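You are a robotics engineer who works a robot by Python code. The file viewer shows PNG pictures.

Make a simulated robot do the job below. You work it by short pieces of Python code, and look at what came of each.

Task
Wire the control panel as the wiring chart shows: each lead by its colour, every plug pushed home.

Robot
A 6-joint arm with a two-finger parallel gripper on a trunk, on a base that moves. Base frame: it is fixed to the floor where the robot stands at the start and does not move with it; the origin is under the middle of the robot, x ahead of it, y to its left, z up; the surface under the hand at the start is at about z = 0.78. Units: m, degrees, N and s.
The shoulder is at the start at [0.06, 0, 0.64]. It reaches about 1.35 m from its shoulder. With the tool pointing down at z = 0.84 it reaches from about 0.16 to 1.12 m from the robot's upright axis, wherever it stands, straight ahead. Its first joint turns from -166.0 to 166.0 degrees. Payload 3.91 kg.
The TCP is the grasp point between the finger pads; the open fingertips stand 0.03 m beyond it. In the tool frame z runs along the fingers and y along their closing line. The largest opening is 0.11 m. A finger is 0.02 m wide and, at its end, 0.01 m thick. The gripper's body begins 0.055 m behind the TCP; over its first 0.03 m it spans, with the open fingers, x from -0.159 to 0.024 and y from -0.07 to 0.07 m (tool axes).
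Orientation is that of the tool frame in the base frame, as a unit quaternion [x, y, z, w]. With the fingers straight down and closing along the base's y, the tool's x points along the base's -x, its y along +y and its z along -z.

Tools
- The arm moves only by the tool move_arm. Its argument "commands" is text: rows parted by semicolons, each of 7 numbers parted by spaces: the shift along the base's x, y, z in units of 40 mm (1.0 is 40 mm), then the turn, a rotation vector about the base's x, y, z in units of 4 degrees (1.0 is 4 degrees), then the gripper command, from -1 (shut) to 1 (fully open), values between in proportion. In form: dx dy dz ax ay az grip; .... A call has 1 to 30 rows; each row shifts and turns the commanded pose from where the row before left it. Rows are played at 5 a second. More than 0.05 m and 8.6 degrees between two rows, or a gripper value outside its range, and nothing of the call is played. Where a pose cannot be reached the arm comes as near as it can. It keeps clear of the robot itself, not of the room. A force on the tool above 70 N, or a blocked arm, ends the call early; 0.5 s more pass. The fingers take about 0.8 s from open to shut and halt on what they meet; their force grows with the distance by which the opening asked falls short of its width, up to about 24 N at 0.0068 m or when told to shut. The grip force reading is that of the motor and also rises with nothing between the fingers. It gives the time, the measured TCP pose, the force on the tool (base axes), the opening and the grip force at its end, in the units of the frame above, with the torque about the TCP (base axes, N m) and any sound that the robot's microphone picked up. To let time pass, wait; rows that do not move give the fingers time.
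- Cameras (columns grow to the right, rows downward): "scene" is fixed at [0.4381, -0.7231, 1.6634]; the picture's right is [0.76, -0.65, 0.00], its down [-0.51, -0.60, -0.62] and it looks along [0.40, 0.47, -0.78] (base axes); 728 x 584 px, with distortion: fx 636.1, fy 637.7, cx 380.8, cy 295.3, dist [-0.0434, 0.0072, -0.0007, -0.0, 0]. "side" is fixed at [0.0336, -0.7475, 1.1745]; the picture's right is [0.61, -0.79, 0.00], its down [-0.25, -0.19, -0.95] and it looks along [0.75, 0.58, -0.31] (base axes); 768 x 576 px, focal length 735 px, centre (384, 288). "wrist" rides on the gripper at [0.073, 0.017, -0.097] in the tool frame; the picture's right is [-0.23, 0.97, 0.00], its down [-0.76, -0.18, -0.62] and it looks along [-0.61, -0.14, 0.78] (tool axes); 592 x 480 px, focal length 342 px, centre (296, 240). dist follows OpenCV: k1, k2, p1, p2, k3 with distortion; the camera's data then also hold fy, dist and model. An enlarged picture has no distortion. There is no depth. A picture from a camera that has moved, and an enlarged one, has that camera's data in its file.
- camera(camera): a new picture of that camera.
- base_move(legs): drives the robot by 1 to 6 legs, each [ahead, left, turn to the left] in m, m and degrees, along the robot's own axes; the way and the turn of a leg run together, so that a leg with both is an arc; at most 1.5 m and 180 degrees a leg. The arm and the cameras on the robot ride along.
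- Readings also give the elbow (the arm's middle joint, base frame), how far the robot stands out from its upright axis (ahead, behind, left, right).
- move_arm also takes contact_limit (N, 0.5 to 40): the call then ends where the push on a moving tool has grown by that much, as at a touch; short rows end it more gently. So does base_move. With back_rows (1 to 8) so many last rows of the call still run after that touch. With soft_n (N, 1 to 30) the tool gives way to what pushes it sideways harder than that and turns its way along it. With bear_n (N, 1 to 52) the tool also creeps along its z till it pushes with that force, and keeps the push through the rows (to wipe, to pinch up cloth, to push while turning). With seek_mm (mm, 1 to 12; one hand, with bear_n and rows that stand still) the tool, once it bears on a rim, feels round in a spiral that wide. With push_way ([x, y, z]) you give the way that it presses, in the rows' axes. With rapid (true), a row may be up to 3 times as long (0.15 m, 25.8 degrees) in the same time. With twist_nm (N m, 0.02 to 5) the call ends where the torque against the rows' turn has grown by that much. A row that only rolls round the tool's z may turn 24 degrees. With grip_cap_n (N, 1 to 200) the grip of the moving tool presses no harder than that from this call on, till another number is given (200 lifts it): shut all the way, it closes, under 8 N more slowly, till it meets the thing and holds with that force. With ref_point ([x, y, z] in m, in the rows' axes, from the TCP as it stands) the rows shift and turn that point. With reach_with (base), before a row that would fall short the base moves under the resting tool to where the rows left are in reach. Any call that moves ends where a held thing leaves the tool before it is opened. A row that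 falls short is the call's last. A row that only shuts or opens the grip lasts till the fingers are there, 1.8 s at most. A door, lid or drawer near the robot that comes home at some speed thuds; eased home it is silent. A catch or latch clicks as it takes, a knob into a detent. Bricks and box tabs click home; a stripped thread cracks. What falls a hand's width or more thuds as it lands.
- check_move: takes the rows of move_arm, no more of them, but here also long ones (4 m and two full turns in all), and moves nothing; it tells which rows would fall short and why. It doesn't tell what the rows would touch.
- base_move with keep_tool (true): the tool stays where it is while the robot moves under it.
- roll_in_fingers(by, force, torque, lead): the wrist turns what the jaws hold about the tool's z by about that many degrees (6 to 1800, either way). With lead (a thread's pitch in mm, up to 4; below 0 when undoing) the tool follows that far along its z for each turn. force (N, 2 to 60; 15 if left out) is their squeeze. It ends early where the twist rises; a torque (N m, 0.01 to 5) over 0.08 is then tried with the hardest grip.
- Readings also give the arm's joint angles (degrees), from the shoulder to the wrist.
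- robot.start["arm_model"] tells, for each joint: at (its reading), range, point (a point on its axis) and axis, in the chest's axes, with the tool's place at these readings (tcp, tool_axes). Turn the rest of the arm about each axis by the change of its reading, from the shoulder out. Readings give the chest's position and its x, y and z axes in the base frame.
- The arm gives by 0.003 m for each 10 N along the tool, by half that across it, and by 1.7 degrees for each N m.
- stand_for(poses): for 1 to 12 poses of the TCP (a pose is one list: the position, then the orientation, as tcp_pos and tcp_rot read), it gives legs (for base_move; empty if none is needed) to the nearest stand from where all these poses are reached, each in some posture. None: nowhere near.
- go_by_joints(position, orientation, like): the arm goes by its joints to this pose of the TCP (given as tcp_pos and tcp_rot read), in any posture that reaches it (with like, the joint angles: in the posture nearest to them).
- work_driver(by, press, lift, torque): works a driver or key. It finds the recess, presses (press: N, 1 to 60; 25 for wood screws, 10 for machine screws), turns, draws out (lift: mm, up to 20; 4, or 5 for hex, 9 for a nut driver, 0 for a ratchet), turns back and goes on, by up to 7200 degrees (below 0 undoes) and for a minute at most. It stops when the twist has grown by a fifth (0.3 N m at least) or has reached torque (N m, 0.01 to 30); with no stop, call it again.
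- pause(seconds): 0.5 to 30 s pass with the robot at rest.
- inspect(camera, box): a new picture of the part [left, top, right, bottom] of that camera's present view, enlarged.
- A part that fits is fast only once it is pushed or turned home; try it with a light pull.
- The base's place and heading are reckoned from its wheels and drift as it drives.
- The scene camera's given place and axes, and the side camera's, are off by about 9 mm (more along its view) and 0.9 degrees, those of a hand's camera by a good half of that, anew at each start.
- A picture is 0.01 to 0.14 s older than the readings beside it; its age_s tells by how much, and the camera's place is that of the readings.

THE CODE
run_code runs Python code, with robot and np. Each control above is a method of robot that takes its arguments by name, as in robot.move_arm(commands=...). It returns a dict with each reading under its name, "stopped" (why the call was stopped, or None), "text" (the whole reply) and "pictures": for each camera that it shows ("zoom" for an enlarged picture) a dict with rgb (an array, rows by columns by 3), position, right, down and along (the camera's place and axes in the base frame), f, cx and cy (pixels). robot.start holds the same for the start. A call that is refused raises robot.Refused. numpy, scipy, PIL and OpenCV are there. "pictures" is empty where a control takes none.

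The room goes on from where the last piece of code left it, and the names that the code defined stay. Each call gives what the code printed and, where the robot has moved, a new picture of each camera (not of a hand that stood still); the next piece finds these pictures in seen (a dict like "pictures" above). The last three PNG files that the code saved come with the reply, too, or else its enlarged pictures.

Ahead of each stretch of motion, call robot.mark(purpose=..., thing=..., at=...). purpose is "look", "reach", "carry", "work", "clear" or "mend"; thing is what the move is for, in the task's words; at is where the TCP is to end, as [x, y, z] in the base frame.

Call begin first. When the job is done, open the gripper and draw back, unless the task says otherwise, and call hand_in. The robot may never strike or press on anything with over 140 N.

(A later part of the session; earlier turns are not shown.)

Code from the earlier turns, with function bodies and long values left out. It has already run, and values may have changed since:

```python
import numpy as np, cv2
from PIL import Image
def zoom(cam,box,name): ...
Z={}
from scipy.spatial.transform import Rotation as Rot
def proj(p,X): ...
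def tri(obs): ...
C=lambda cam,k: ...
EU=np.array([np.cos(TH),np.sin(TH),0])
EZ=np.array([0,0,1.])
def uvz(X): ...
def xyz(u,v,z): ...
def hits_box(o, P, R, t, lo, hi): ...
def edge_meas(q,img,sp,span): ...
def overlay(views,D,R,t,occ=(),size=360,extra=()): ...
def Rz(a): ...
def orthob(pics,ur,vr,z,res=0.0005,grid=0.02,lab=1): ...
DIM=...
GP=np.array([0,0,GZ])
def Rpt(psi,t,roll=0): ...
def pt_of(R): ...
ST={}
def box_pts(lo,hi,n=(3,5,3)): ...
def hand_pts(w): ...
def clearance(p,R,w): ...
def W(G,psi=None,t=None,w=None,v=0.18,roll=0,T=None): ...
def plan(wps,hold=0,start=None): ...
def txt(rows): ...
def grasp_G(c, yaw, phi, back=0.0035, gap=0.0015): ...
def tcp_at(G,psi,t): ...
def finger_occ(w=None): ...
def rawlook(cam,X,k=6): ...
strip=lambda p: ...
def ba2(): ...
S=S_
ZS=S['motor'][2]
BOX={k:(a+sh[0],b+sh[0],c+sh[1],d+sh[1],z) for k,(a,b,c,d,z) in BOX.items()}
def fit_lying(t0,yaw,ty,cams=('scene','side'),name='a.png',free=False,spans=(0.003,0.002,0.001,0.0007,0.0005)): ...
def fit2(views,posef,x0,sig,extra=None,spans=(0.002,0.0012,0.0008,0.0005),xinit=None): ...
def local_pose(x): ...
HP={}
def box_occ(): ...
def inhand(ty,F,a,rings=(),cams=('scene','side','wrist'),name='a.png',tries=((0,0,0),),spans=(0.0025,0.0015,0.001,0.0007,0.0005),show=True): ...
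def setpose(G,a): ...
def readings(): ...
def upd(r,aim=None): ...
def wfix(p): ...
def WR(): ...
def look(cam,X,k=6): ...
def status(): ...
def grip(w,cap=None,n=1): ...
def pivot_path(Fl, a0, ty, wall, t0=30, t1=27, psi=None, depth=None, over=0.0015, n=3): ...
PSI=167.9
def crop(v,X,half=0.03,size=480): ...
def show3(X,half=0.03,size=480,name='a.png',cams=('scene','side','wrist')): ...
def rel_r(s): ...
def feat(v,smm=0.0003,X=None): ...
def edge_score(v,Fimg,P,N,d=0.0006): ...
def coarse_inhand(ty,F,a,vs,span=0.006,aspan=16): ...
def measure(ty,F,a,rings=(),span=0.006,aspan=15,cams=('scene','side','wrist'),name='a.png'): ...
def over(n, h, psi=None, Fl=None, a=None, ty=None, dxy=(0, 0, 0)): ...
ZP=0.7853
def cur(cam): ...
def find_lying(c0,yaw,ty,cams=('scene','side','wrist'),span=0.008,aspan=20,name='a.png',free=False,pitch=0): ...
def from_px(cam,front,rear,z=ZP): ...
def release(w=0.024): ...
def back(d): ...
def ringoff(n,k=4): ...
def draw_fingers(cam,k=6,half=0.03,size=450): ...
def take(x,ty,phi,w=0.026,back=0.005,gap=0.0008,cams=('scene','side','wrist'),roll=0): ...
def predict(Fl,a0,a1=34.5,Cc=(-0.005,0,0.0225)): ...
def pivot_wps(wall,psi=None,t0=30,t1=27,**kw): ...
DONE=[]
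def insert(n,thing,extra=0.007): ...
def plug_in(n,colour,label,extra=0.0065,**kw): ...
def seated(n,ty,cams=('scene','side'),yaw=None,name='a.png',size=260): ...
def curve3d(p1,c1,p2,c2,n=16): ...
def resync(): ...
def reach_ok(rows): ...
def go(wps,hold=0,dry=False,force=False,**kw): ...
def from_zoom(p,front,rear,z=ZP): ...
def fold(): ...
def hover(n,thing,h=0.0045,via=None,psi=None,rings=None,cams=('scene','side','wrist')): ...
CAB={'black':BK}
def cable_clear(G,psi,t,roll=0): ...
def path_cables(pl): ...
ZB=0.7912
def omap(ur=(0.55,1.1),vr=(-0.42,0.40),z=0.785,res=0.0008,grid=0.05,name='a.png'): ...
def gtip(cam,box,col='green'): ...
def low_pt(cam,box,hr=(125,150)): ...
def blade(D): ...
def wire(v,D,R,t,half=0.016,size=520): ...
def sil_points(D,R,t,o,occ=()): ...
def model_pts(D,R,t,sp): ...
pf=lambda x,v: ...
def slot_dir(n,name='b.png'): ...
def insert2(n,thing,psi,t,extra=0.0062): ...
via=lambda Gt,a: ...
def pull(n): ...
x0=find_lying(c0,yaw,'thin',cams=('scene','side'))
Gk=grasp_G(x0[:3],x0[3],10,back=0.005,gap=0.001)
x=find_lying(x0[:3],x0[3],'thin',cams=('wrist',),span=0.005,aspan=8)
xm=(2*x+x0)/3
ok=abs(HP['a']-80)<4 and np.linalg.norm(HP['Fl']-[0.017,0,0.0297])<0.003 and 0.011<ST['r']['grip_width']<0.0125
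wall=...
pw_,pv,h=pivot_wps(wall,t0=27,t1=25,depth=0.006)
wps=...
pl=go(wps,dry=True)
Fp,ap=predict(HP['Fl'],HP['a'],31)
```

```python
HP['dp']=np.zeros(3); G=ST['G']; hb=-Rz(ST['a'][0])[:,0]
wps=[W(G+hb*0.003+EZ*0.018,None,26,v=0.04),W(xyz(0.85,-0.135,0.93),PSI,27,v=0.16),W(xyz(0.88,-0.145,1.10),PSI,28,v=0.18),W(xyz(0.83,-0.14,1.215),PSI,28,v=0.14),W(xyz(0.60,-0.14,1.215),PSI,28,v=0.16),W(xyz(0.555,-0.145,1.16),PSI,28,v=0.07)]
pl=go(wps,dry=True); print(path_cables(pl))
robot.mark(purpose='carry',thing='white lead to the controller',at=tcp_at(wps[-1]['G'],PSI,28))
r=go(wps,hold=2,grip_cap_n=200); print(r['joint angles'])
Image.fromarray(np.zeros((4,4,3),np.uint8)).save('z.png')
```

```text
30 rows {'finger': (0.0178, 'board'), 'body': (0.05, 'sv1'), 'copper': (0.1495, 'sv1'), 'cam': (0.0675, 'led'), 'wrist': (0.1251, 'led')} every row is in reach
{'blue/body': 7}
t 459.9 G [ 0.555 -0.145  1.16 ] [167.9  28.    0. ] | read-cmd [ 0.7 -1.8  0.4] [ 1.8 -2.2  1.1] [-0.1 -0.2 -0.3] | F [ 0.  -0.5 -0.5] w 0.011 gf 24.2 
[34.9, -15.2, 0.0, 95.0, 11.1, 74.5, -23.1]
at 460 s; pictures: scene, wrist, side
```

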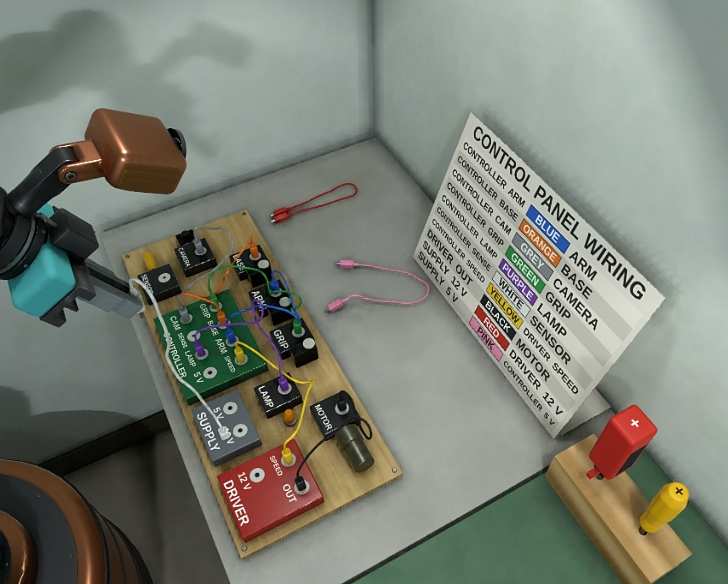

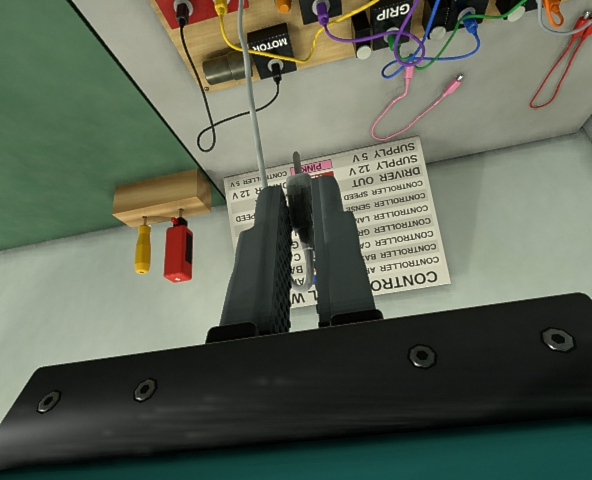

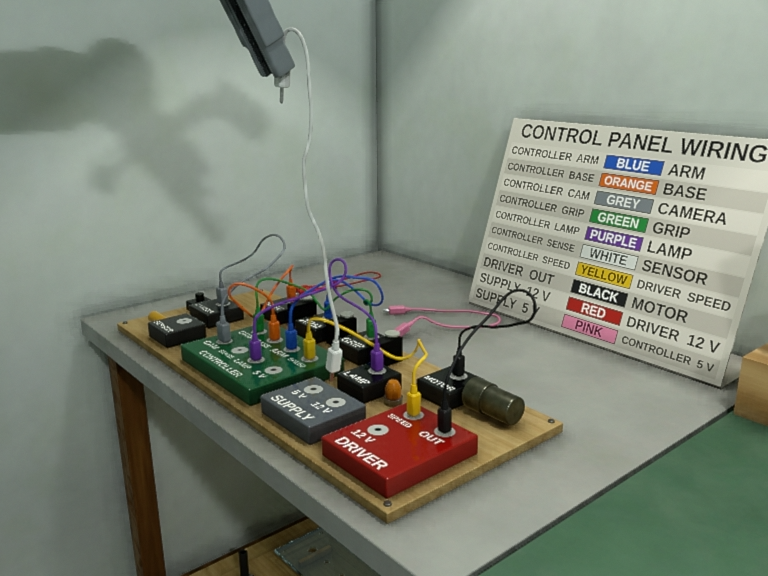

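```python
import time
measure('thin',[0.0045,0,0.043],31,[],span=0.004,aspan=8,name='b.png'); print(HP['Fl'])
a=gtip('scene',[170,380,290,476]); b=gtip('side',[270,310,398,406])
Image.fromarray(np.hstack([a['rgb'][:576],b['rgb'][:576]])).save('a.png')
```

```text
coarse [((35.6), (3.3), (43.9), 33.0), ((34.5), (2.6), (43.9), 30.5), ((24.8), (3.3), (43.9), 35.5)]
  inhand F [ 4.06 -0.03 44.05] a,yaw,roll [33.2  0.5 -0.5] dp [ 0.42 -0.9   0.65] {'scene': '34/38', 'side': '35/38', 'wrist': '27/30'} sd [0.29 0.62] 0.21
  tip uvz [ 0.5595 -0.1458  1.1288] axis [-0.0912  0.0079 -0.9958] finger gap mm 8.5 g 18.0
[ 0.0041 -0.      0.044 ]
at 460 s; pictures: b.png, a.png
```

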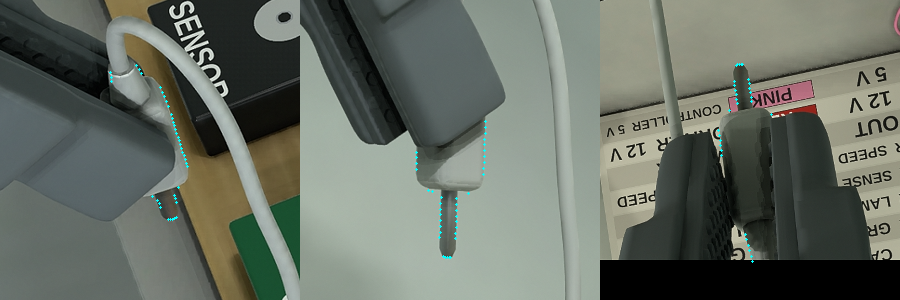

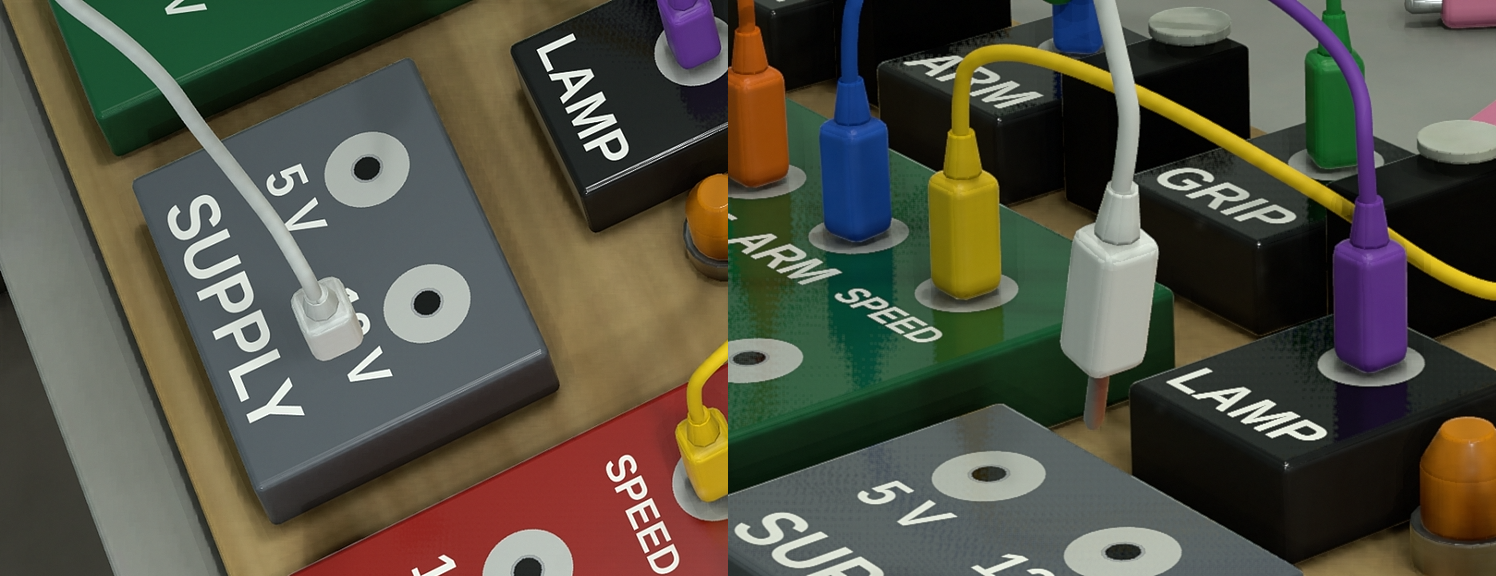

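```python
X=tri([(a,(327,320)),(b,(1108-728,302))])[0]; print(uvz(X),uvz(X-ST['G']))
T_=tri([(a,(331,360)),(b,(1093-728,428))]); print(uvz(T_[0]))
```

```text
[ 0.5893 -0.1717  0.8787] [ 0.0343 -0.0267 -0.2813]
[ 0.5869 -0.169   0.8556]
at 460 s; pictures: none, as the robot has not moved
```

```python
HP['dp']=np.zeros(3); a_=HP['a']+0.3; Gt=over('csense',0.0045,PSI,a=a_); print(uvz(Gt))
wps=[W(xyz(0.564,-0.113,1.123),PSI,29,v=0.05),W(xyz(0.567,-0.08,1.085),PSI,30,v=0.06),W(xyz(0.573,-0.015,1.0),PSI,32,v=0.11),W(xyz(0.58,0.042,0.915),PSI,a_,v=0.12),W(Gt-EU*0.008+EZ*0.012,PSI,a_,v=0.10),W(Gt,PSI,a_,v=0.05)]
pl=go(wps,dry=True); print(path_cables(pl))
robot.mark(purpose='carry',thing='white plug to CONTROLLER SENSE',at=tcp_at(Gt,PSI,a_))
r=go(wps,hold=1)
F0=HP['Fl'].copy()
inhand(HP['ty'],HP['Fl'],HP['a'],['csense'],spans=(0.0013,0.0009,0.0006,0.0005))
e=HP['tipw']-S['csense']; print('tip-socket',np.round(uvz(e)*1000,2),'F moved',np.round((HP['Fl']-F0)*1000,1))
```

```text
[0.598  0.0538 0.849 ]
25 rows {'finger': (0.0264, 'ctl'), 'body': (0.0928, 'ctl'), 'copper': (0.168, 'sv2'), 'cam': (0.1259, 'ctl'), 'wrist': (0.1733, 'ctl')} every row is in reach
{}
t 465.8 G [0.598  0.0538 0.849 ] [167.9  33.5   0. ] | read-cmd [ 1.  -1.3 -0.4] [ 0.6 -3.2  1.7] [-0.1 -0.  -0.5] | F [-0.2  0.1  0.2] w 0.011 gf 24.2 
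  ring csense [-0.01 -0.35  0.  ] 10.54 85 True
  inhand F [ 4.34  0.07 43.16] a,yaw,roll [33.7  0.6 -1.1] dp [-0.    0.36  0.02] {'scene': '25/34', 'side': '32/34', 'wrist': '28/28'} sd [0.27 0.61] 0.19
  tip uvz [0.6043 0.0544 0.8183] axis [-0.0032  0.0099 -0.9999] finger gap mm 7.8 g 17.3
tip-socket [-0.77  0.59  5.11] F moved [ 0.3  0.1 -0.9]
at 466 s; pictures: scene, wrist, side, a.png
```

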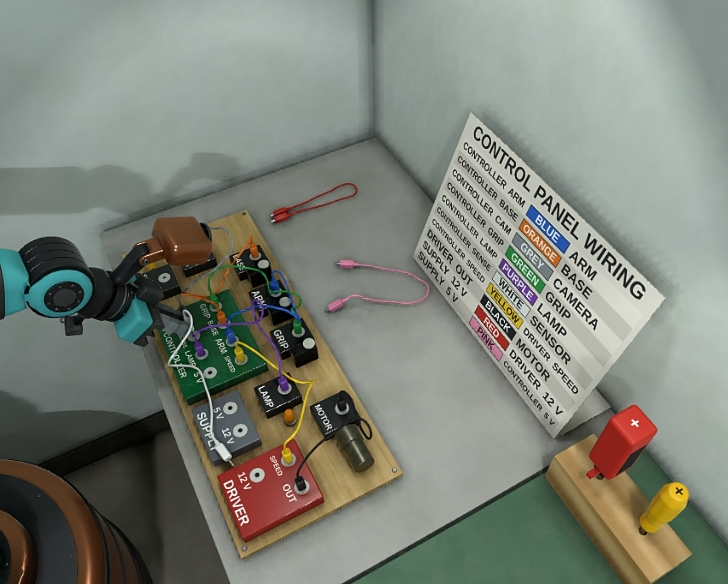

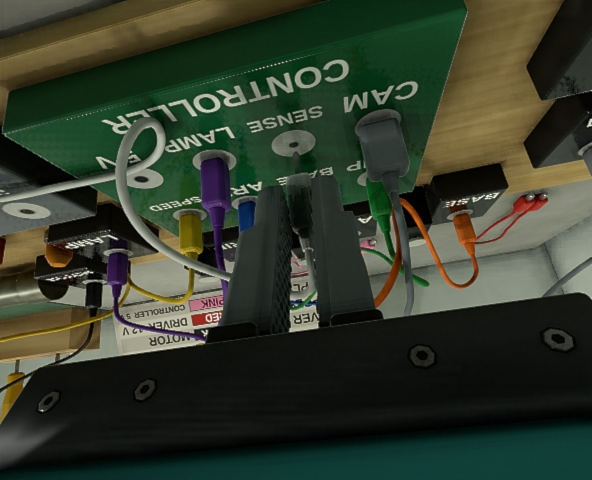

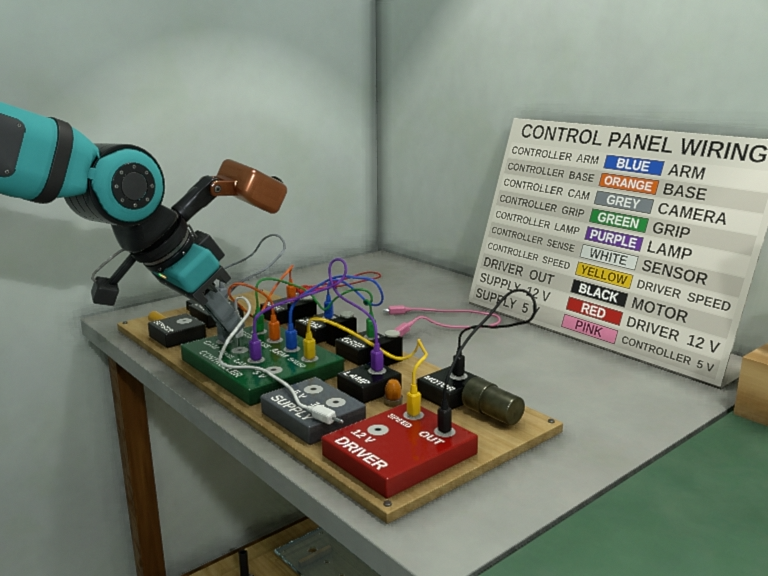

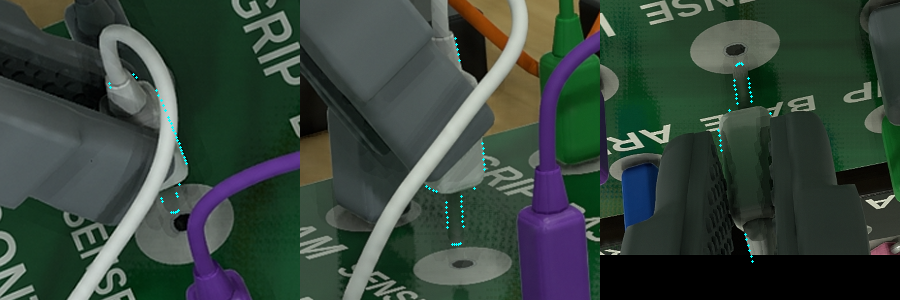

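```python
r=insert('csense','white plug into CONTROLLER SENSE',0.0058); print(DONE)
c0,yaw=from_px('scene',(227,457),(218,445),z=ZS+0.0058); print(uvz(c0),yaw)
x0=find_lying(c0,yaw,'thin',cams=('scene','side'),free=True)
```

```text
t 468.4 G [0.5988 0.0532 0.8247] [167.9  33.5   0. ] | read-cmd [ 1.8 -0.6  6.3] [ 0.6 -1.3  7.6] [ 0.2  0.5 -0.4] | F [ 0.6  2.2 15.7] w 0.011 gf 24.0 
    heard: snap
t 469.7 G [0.5988 0.0532 0.833 ] [167.9  33.5   0. ] | read-cmd [ 0.6 -0.6 -1.8] [ 2.  -0.6 -1.8] [ 0.1 -0.4 -0.5] | F [ 1.1  1.1 -7.2] w 0.011 gf 24.2 
HOLDS csense
['drvout', 'motor', 'cspeed', 'drvspeed', 'base', 'cbase', 'arm', 'carm', 'grip', 'cgrip', 'lamp', 'clamp', 'camera', 'ccam', 'csense']
[ 0.5779 -0.1636  0.819 ] 269.8279008546015
plug uvz [ 0.5769 -0.167   0.8205] yaw,pitch,roll [268.3  -1.9 -13.4] {'scene': '63/68', 'side': '38/50'}
at 470 s; pictures: scene, wrist, side, b.png, a.png
```

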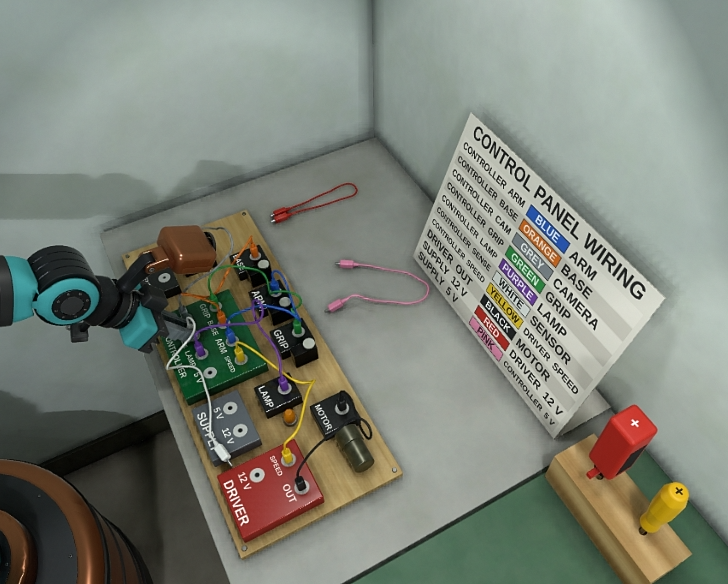

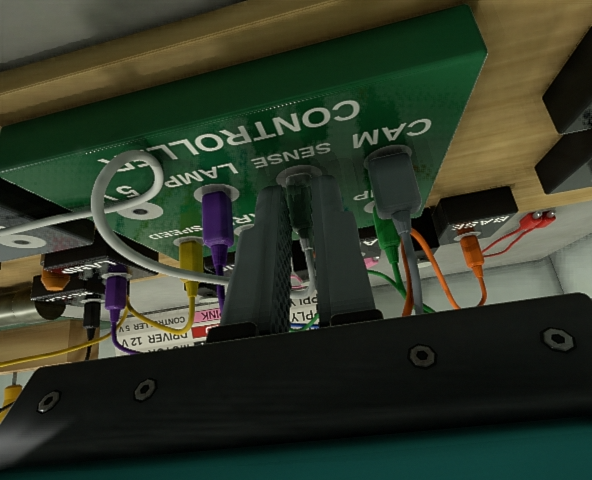

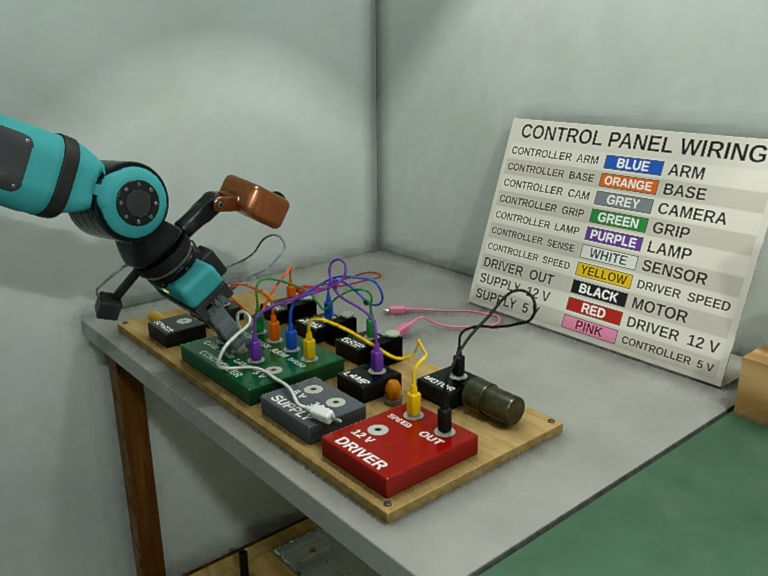

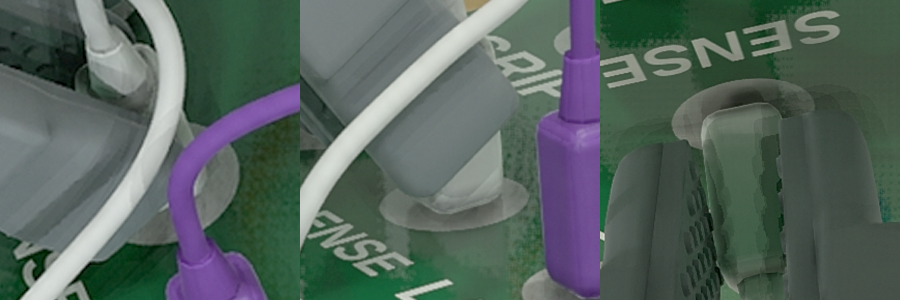

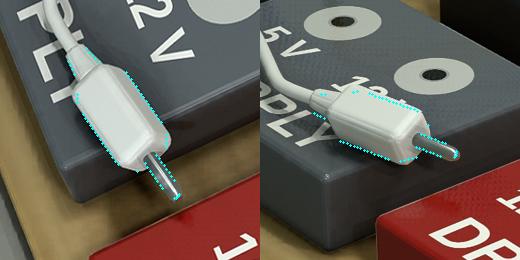

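```python
Gk=grasp_G(x0[:3],x0[3],5,back=0.005,gap=0.001)
robot.mark(purpose='clear',thing='white plug in CONTROLLER SENSE',at=tcp_at(back(0.04),*ST['a'][:2]))
release(0.020)
wps=[W(back(0.04),v=0.08),W(xyz(0.565,0.04,0.935),182,24,v=0.14),W(xyz(0.57,-0.12,0.94),243,4,w=0.025,v=0.16),W(Gk+EZ*0.035,x0[3],-5,w=0.025,v=0.12)]
pl=go(wps,dry=True); print(path_cables(pl))
robot.mark(purpose='reach',thing='white lead, second plug',at=tcp_at(Gk,x0[3],-5))
r=go(wps,hold=1)
vs=show3(x0[:3],0.03,400,'b.png')
x=find_lying(x0[:3],x0[3],'thin',cams=('side','wrist'),span=0.006,aspan=10,free=True)
```

```text
t 470.5 G [0.5988 0.0532 0.832 ] [167.9  33.5   0. ] | read-cmd [-1.3 -1.2 -0.7] [ 0.4 -1.4 -0.5] [ 0.   0.1 -0.2] | F [ 0.1 -0.2  0.7] w 0.0199 gf 0.0 
23 rows {'finger': (0.0137, 'ctl'), 'body': (0.0815, 'ctl'), 'copper': (0.1081, 'ctl'), 'cam': (0.1199, 'ctl'), 'wrist': (0.1642, 'ctl')} every row is in reach
{}
t 475.6 G [ 0.576  -0.1621  0.8564] [268.3  -5.    0. ] | read-cmd [-1.7 -0.8  0.1] [-0.7 -1.6  1.1] [-0.   0.  -0.5] | F [-0.6  0.2  0.4] w 0.0241 gf 0.1 
plug uvz [ 0.5773 -0.1674  0.8207] yaw,pitch,roll [268.9   0.1 -10.2] {'side': '42/61', 'wrist': '56/68'}
at 476 s; pictures: scene, wrist, side, b.png, a.png
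```

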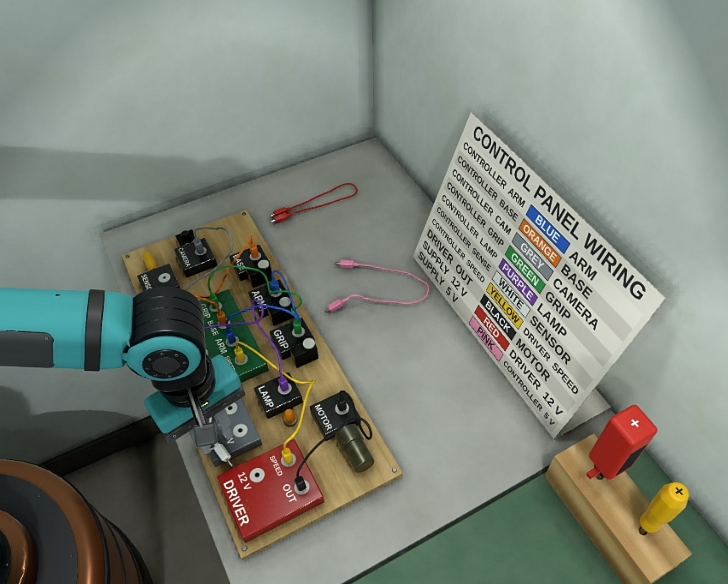

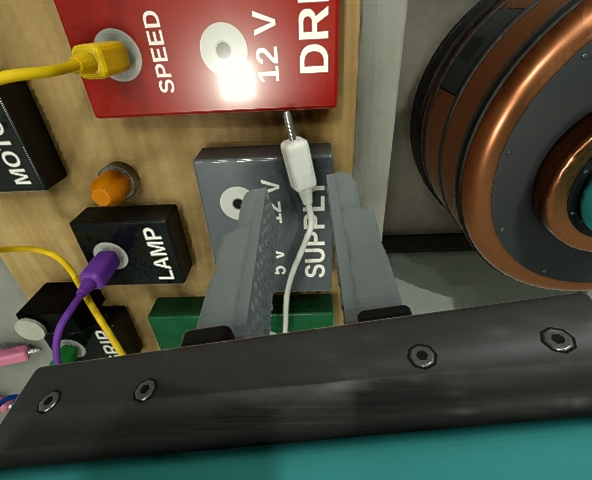

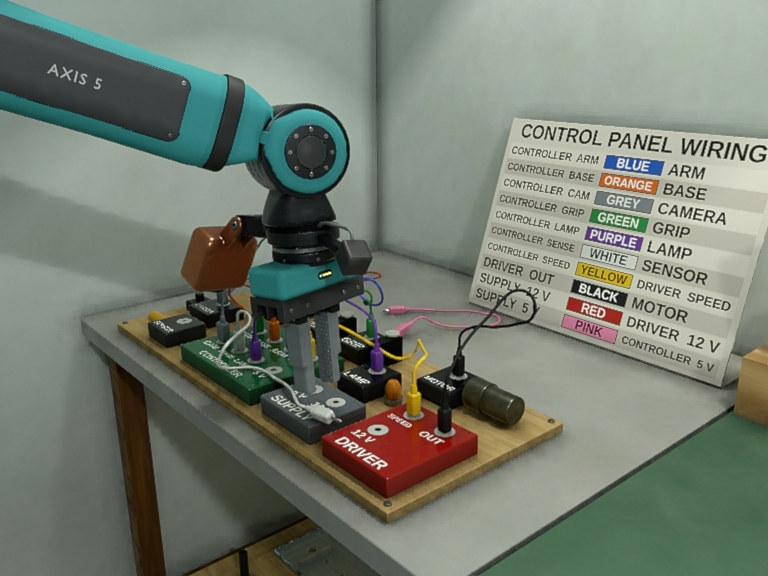

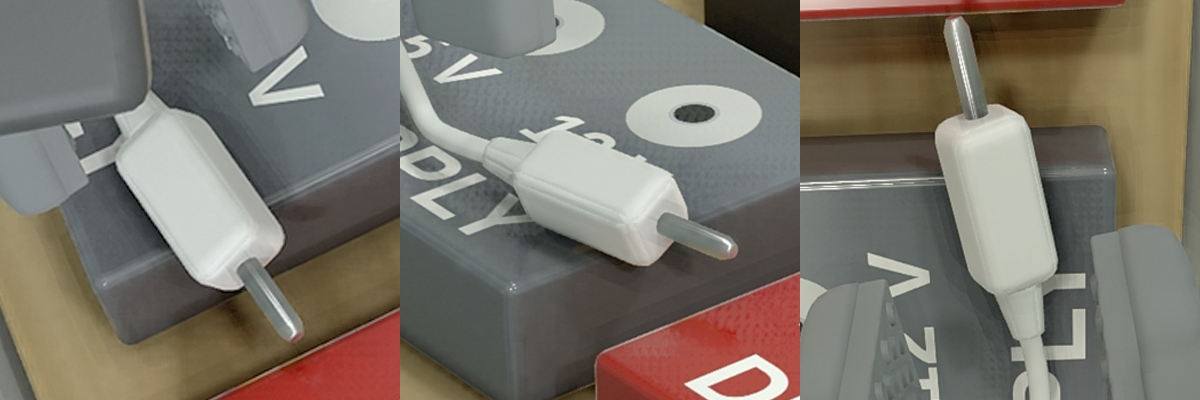

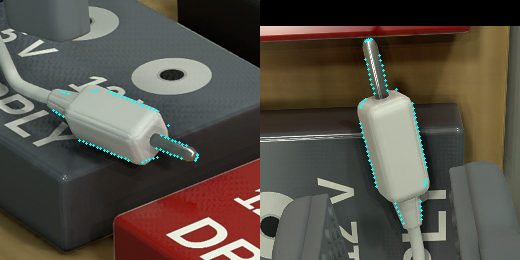

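```python
for v,n in zip(vs,('scene','side','wrist')): v['name']=n
occ=finger_occ()
pf=lambda x,v:(DIM['thin'],Rz(x[3])@Rot.from_euler('xy',[x[5],x[4]],degrees=True).as_matrix(),x[:3],occ)
best=None
for ro in (-10,-20,-30,-40):
    y,info=fit2(vs,pf,np.r_[x[:5],ro],[.002,.002,.002,5,8,15],spans=(0.001,0.0007,0.0005,0.0004))
    print(ro,uvz(y[:3]),np.round(y[3:],1),info['per'])
    if best is None or info['inl']>best[1]: best=(y,info['inl'])
y=best[0]
Image.fromarray(np.hstack([overlay([v],*pf(y,v)[:3],occ=occ,size=380) for v in vs])).save('a.png')
```

```text
-10 [ 0.5772 -0.1676  0.8208] [268.6  -0.1 -10.6] {'scene': '60/69', 'side': '41/61', 'wrist': '53/68'}
-20 [ 0.5772 -0.1676  0.8208] [268.5  -0.2 -11. ] {'scene': '62/69', 'side': '42/59', 'wrist': '52/66'}
-30 [ 0.5772 -0.1676  0.8208] [268.5  -0.2 -11.2] {'scene': '63/69', 'side': '44/58', 'wrist': '52/66'}
-40 [ 0.5772 -0.1674  0.821 ] [268.5   0.7 -66.2] {'scene': '67/69', 'side': '60/63', 'wrist': '50/71'}
at 476 s; pictures: a.png
```

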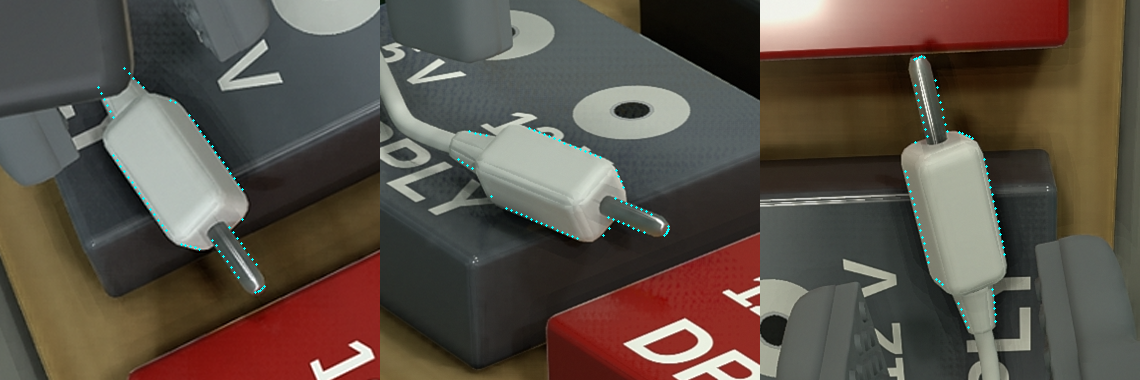

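```python
xm=np.r_[y[:3],268.5,0,0]
Gk=grasp_G(xm[:3],xm[3],5,back=0.0045,gap=0.0016); R=Rpt(268.5,-5,9); print(uvz(Gk),clearance(Gk-R@GP,R,0.021))
go([W(Gk+EZ*0.012-R[:,2]*0.0,268.5,-5,0.021,v=0.06,roll=8),W(Gk,268.5,-5,0.021,v=0.04,roll=9)]); grip(0,8)
Fl=ST['R'].T@(xm[:3]+Rz(xm[3])[:,0]*0.0125-ST['p']); Fl[1]=0; print('  expected F',np.round(Fl*1000,1))
inhand('thin',Fl,85,spans=(0.002,0.0012,0.0008,0.0005))
vs=HP['vs']; Image.fromarray(np.hstack([crop(v,HP['Fw'],0.022,400) for v in vs])).save('b.png')
```

```text
[ 0.5763 -0.163   0.8224] {'finger': (0.0021, 'sup'), 'body': (0.0851, 'sup'), 'copper': (0.0758, 'ctl'), 'cam': (0.1252, 'drv'), 'wrist': (0.1683, 'sup')}
t 477.0 G [ 0.5763 -0.163   0.8224] [268.5  -5.    9. ] | read-cmd [-0.7 -1.7 -0.2] [ 0.6 -1.3  1. ] [-0.3 -0.  -0.6] | F [ 0.4 -1.2 -0.3] w 0.0209 gf 0.0 
t 478.2 G [ 0.5763 -0.163   0.8224] [268.5  -5.    9. ] | read-cmd [ 0.3 -1.   1. ] [ 0.8 -1.3  1.2] [-0.3  0.  -0.7] | F [-0.2  0.   0.1] w 0.0115 gf 7.1 
  expected F [16.8  0.  28.1]
  inhand F [16.7  -0.02 28.89] a,yaw,roll [85.   0.1  0.1] dp [-0.35  0.02 -0.26] {'scene': '36/37', 'side': '43/45', 'wrist': '33/35'} sd [0.26 0.6 ] 0.42
  tip uvz [ 0.582  -0.1927  0.82  ] axis [ 0.1851 -0.9827 -0.001 ] finger gap mm 6.6 g 17.0
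at 478 s; pictures: scene, wrist, side, a.png, b.png
```

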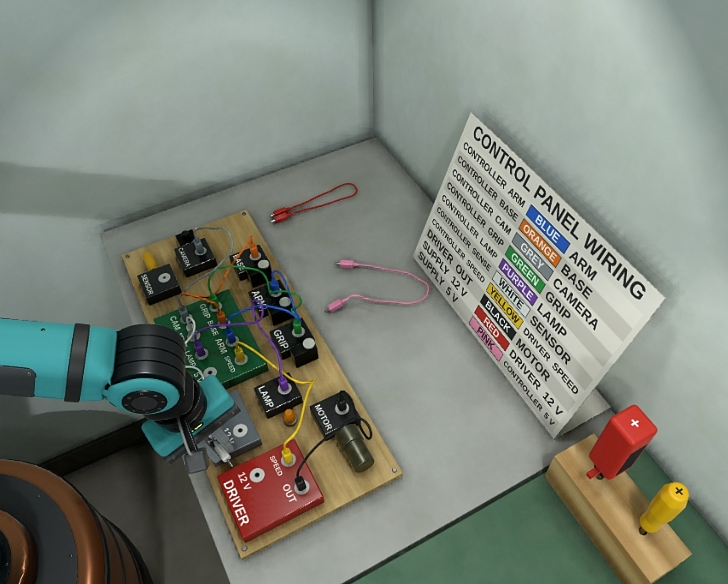

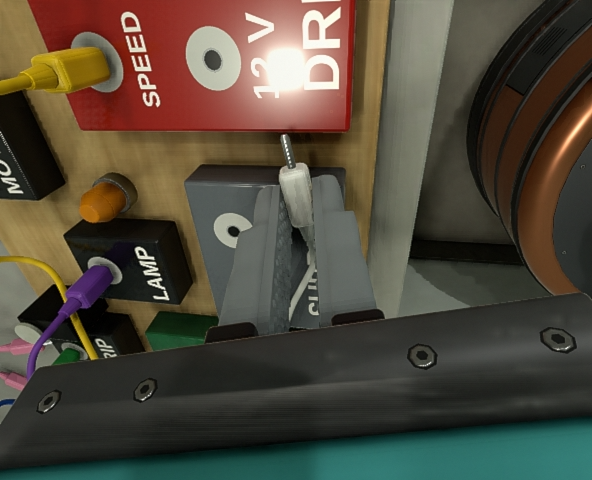

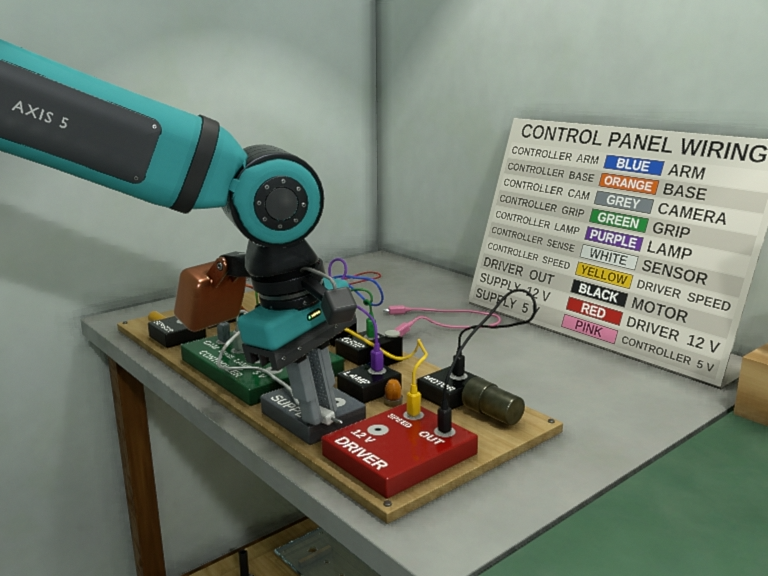

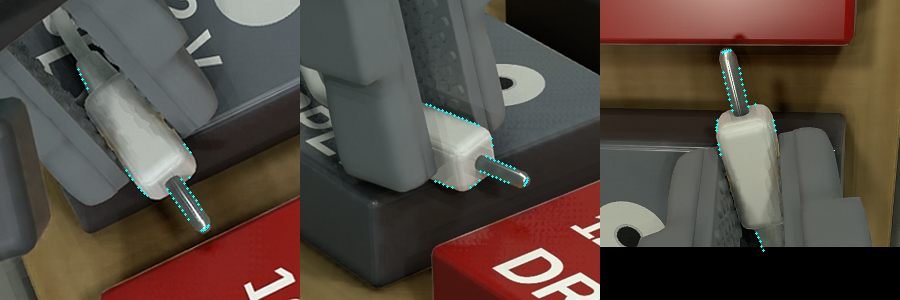

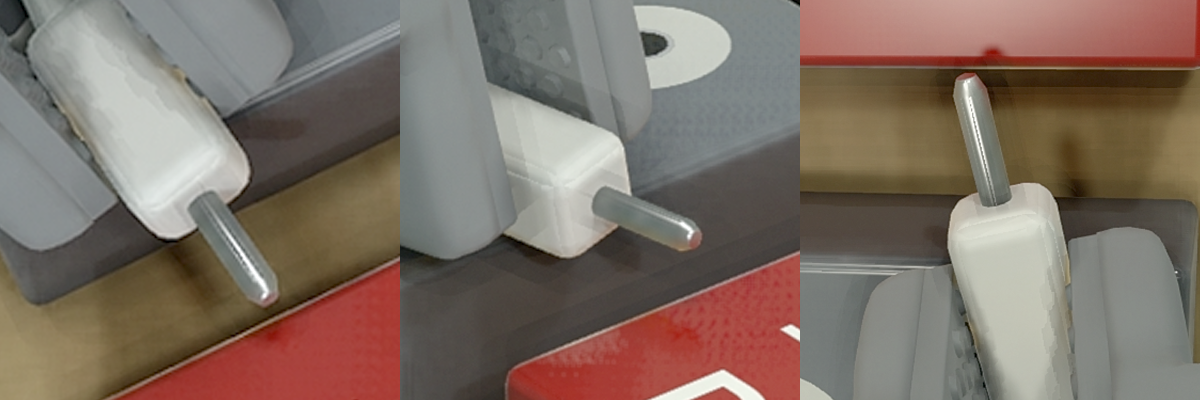

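```python
Z['s1']=zoom('scene',[130,215,270,327],'b.png')
s1=C('scene','s1'); d1=C('side','d1')
Image.fromarray(Z['d1']['rgb']).save('c.png')
```

```text
at 478 s; pictures: b.png, c.png
```

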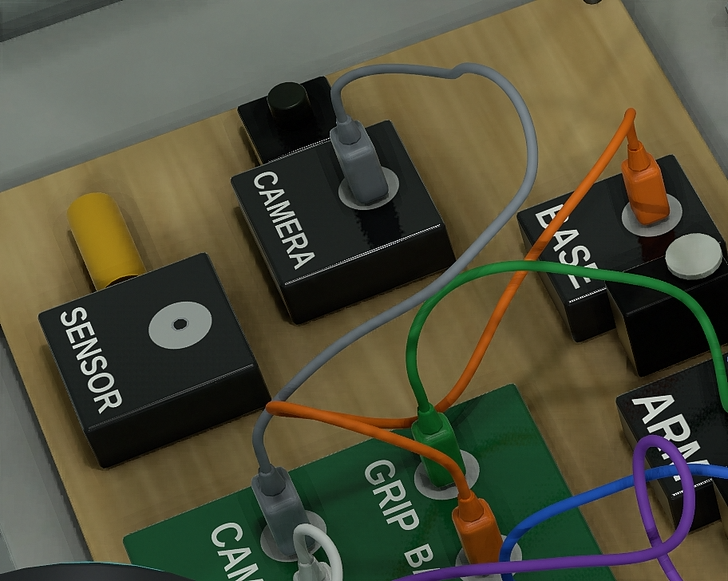

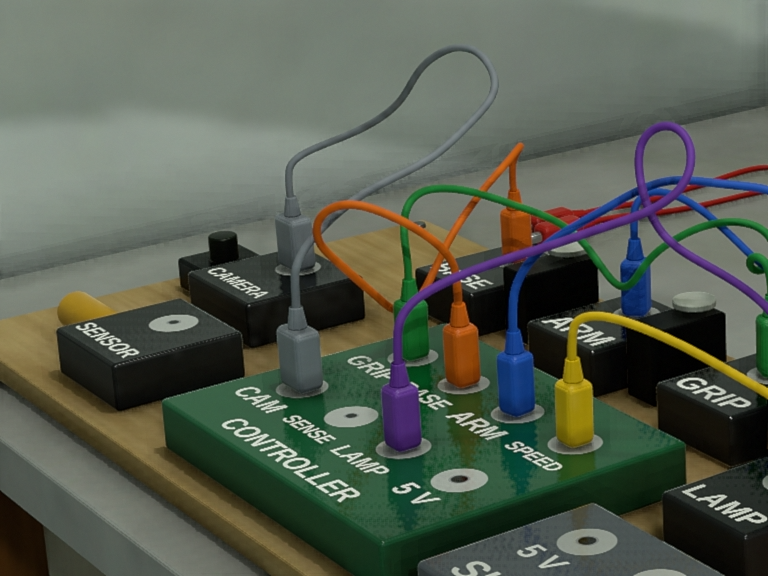

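```python
CAB['grey']=curve3d(s1,[(265,465),(259,435),(278,400),(320,360),(370,325),(430,292),(490,230),(525,190),(532,145),(515,100),(480,70),(455,72),(410,70),(365,70),(338,88),(343,120)],d1,[(296,308),(295,275),(305,245),(335,215),(380,185),(420,162),(460,132),(487,103),(494,80),(482,55),(458,47),(425,65),(390,110),(330,142),(292,163),(290,198)],n=20)
print(np.round(uvz(CAB['grey']),3).tolist())
HP['dp']=np.zeros(3)
wall=xyz(BOX['sens'][1],0.182,ZS)
pw_,pv,h=pivot_wps(wall,t0=35,t1=27)
wps=[W(ST['G']+EZ*0.025,None,-3,v=0.08,roll=6),W(xyz(0.575,-0.10,0.93),243,8,v=0.16,roll=0),W(xyz(0.585,0.06,0.96),195,22,v=0.16),W(xyz(0.625,0.175,0.905),171,32,v=0.14),W(pv[0][0]-h*0.005+EZ*0.022,PSI,35,v=0.10)]+pw_
pl=go(wps,dry=True); print(path_cables(pl))
```

```text
[[0.605, 0.096, 0.847], [0.607, 0.095, 0.863], [0.613, 0.092, 0.875], [0.625, 0.094, 0.882], [0.637, 0.095, 0.887], [0.649, 0.095, 0.892], [0.661, 0.094, 0.896], [0.675, 0.095, 0.9], [0.687, 0.099, 0.904], [0.698, 0.102, 0.909], [0.709, 0.108, 0.913], [0.715, 0.114, 0.924], [0.715, 0.127, 0.929], [0.712, 0.15, 0.924], [0.707, 0.166, 0.912], [0.706, 0.186, 0.895], [0.699, 0.203, 0.884], [0.691, 0.219, 0.873], [0.679, 0.228, 0.866], [0.674, 0.23, 0.848]]
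33 rows {'finger': (0.004, 'camb'), 'body': (0.0652, 'ctl'), 'copper': (0.0855, 'ctl'), 'cam': (0.0765, 'sens'), 'wrist': (0.1293, 'sens')} every row is in reach
{}
at 478 s; pictures: scene, wrist, side
```

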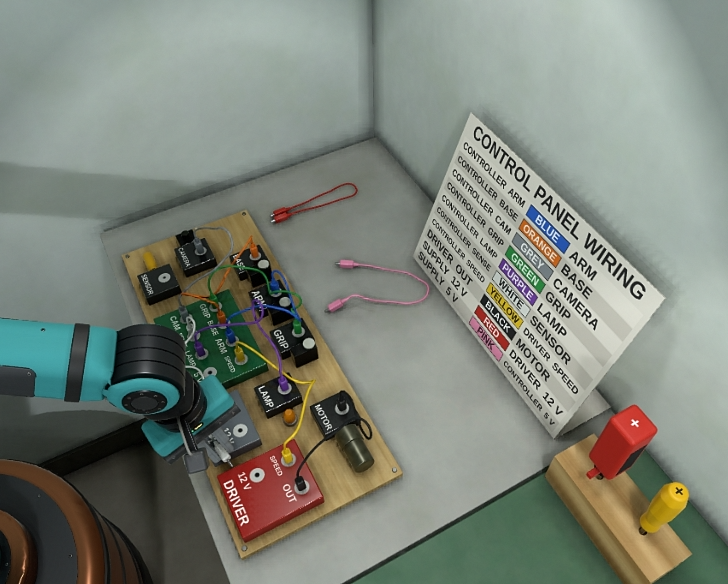

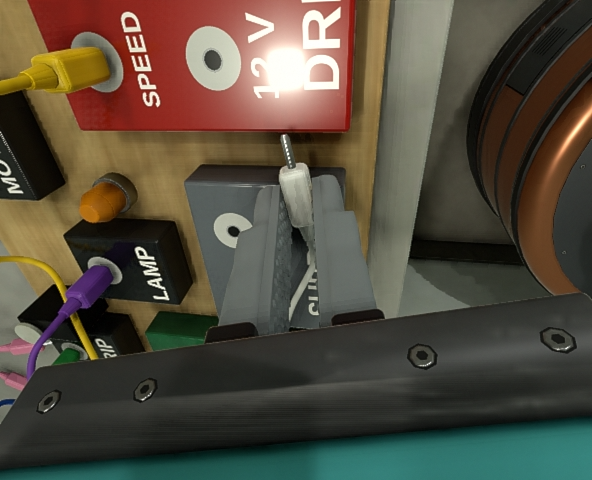

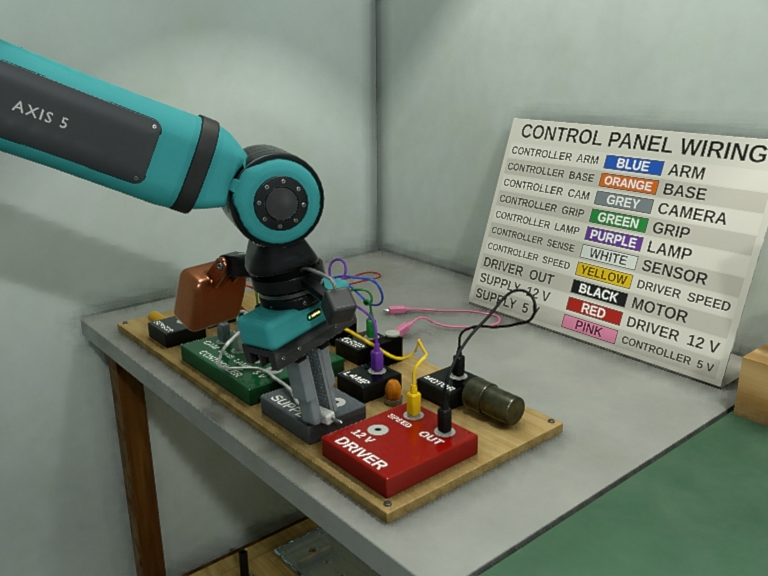

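```python
robot.mark(purpose='carry',thing='white plug, tipped upright at the sensor box edge',at=tcp_at(pw_[-1]['G'],PSI,27))
r=go(wps[:5])
F0=HP['Fl'].copy(); inhand('thin',HP['Fl'],HP['a'],['sensor'],spans=(0.0015,0.001,0.0007,0.0005)); print(np.round((HP['Fl']-F0)*1000,1))
```

```text
t 483.5 G [0.6446 0.1821 0.8483] [167.9  35.    0. ] | read-cmd [-0.1  0.5  0.3] [-0.5 -1.7  0.5] [ 0.2 -0.2 -0.4] | F [-0.6 -0.  -0.6] w 0.0115 gf 7.1 
  ring sensor [ 0.25 -0.66  0.  ] 10.43 90 True
  inhand F [17.16  0.02 27.73] a,yaw,roll [85.2 -0.2 -0.2] dp [-0.2   0.62 -0.06] {'scene': '27/29', 'side': '34/37', 'wrist': '34/35'} sd [0.16 0.47] 0.24
  tip uvz [0.6215 0.1826 0.8278] axis [-0.7677 -0.0068 -0.6407] finger gap mm 6.9 g 17.3
[ 0.5  0.  -1.2]
at 483 s; pictures: scene, wrist, side, a.png
```

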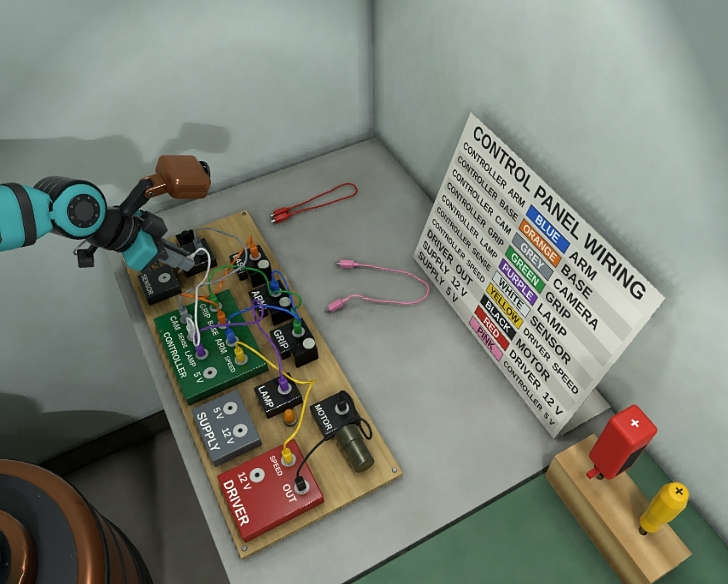

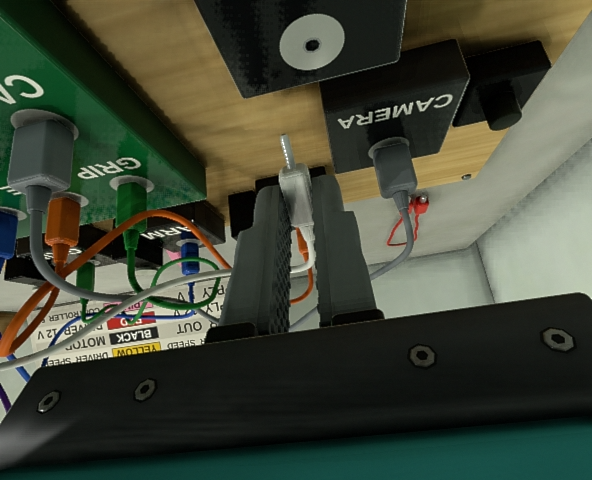

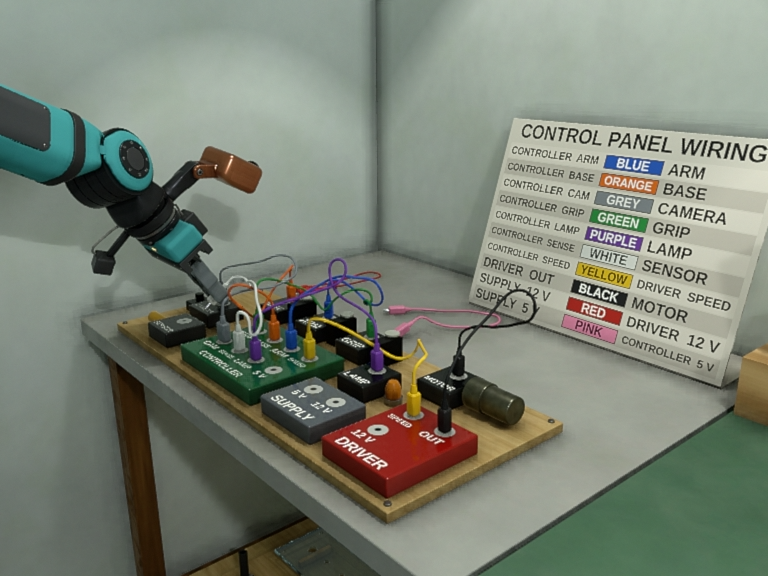

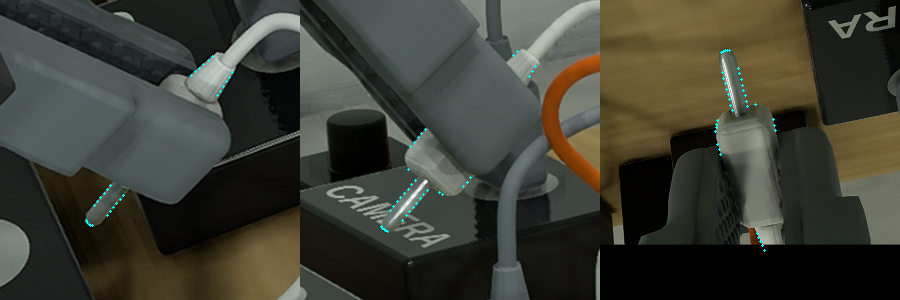

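```python
fold()
pw_,pv,h=pivot_wps(wall,t0=35,t1=27)
r=go(pw_)
Fp,ap=predict(HP['Fl'],HP['a'],33); measure('thin',Fp,ap,['sensor'],span=0.004,aspan=10,name='c.png')
if 24<HP['a']<40: e=hover('sensor','white plug to SENSOR',psi=PSI)
```

```text
t 486.0 G [0.6165 0.182  0.8362] [167.9  27.    0. ] | read-cmd [1.  0.3 0.5] [ 1.2 -1.7 -0.2] [ 0.   0.2 -0.4] | F [1.1 0.1 1.2] w 0.0115 gf 7.3 
  coarse [((38.2), (4.7), (43.4), 35.5), ((31.3), (4.7), (44.1), 33.0), ((28.3), (5.4), (42.7), 38.0)]
  ring sensor [-0.14 -0.44  0.  ] 10.53 90 True
  inhand F [ 5.11 -0.19 43.5 ] a,yaw,roll [36.1  0.1  0.5] dp [0.08 0.43 0.04] {'scene': '24/27', 'side': '24/24', 'wrist': '19/19'} sd [0.26 0.58] 0.19
  tip uvz [0.6182 0.1823 0.8043] axis [-0.1574  0.0006 -0.9875] finger gap mm 8.0 g 17.8
t 487.8 G [0.5916 0.1989 0.8488] [167.9  36.8   0. ] | read-cmd [-1.3 -1.5  0.4] [-0.3 -3.   0.5] [ 0.  -0.5 -0.4] | F [-0.2  0.1 -0.1] w 0.0108 gf 23.5 
  ring sensor [1.   1.38 0.  ] 10.67 85 True
  inhand F [ 5.13 -0.14 43.58] a,yaw,roll [36.7  0.4 -0.5] dp [-0.32 -1.42 -0.36] {'scene': '36/39', 'side': '37/39', 'wrist': '27/27'} sd [0.26 0.61] 0.15
  tip uvz [0.5982 0.1975 0.8172] axis [ 0.001   0.0064 -1.    ] finger gap mm 8.0 g 17.8
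tip-socket [-0.27 -1.29  4.06] F moved [0.  0.  0.1]
at 488 s; pictures: scene, wrist, side, c.png, a.png
```

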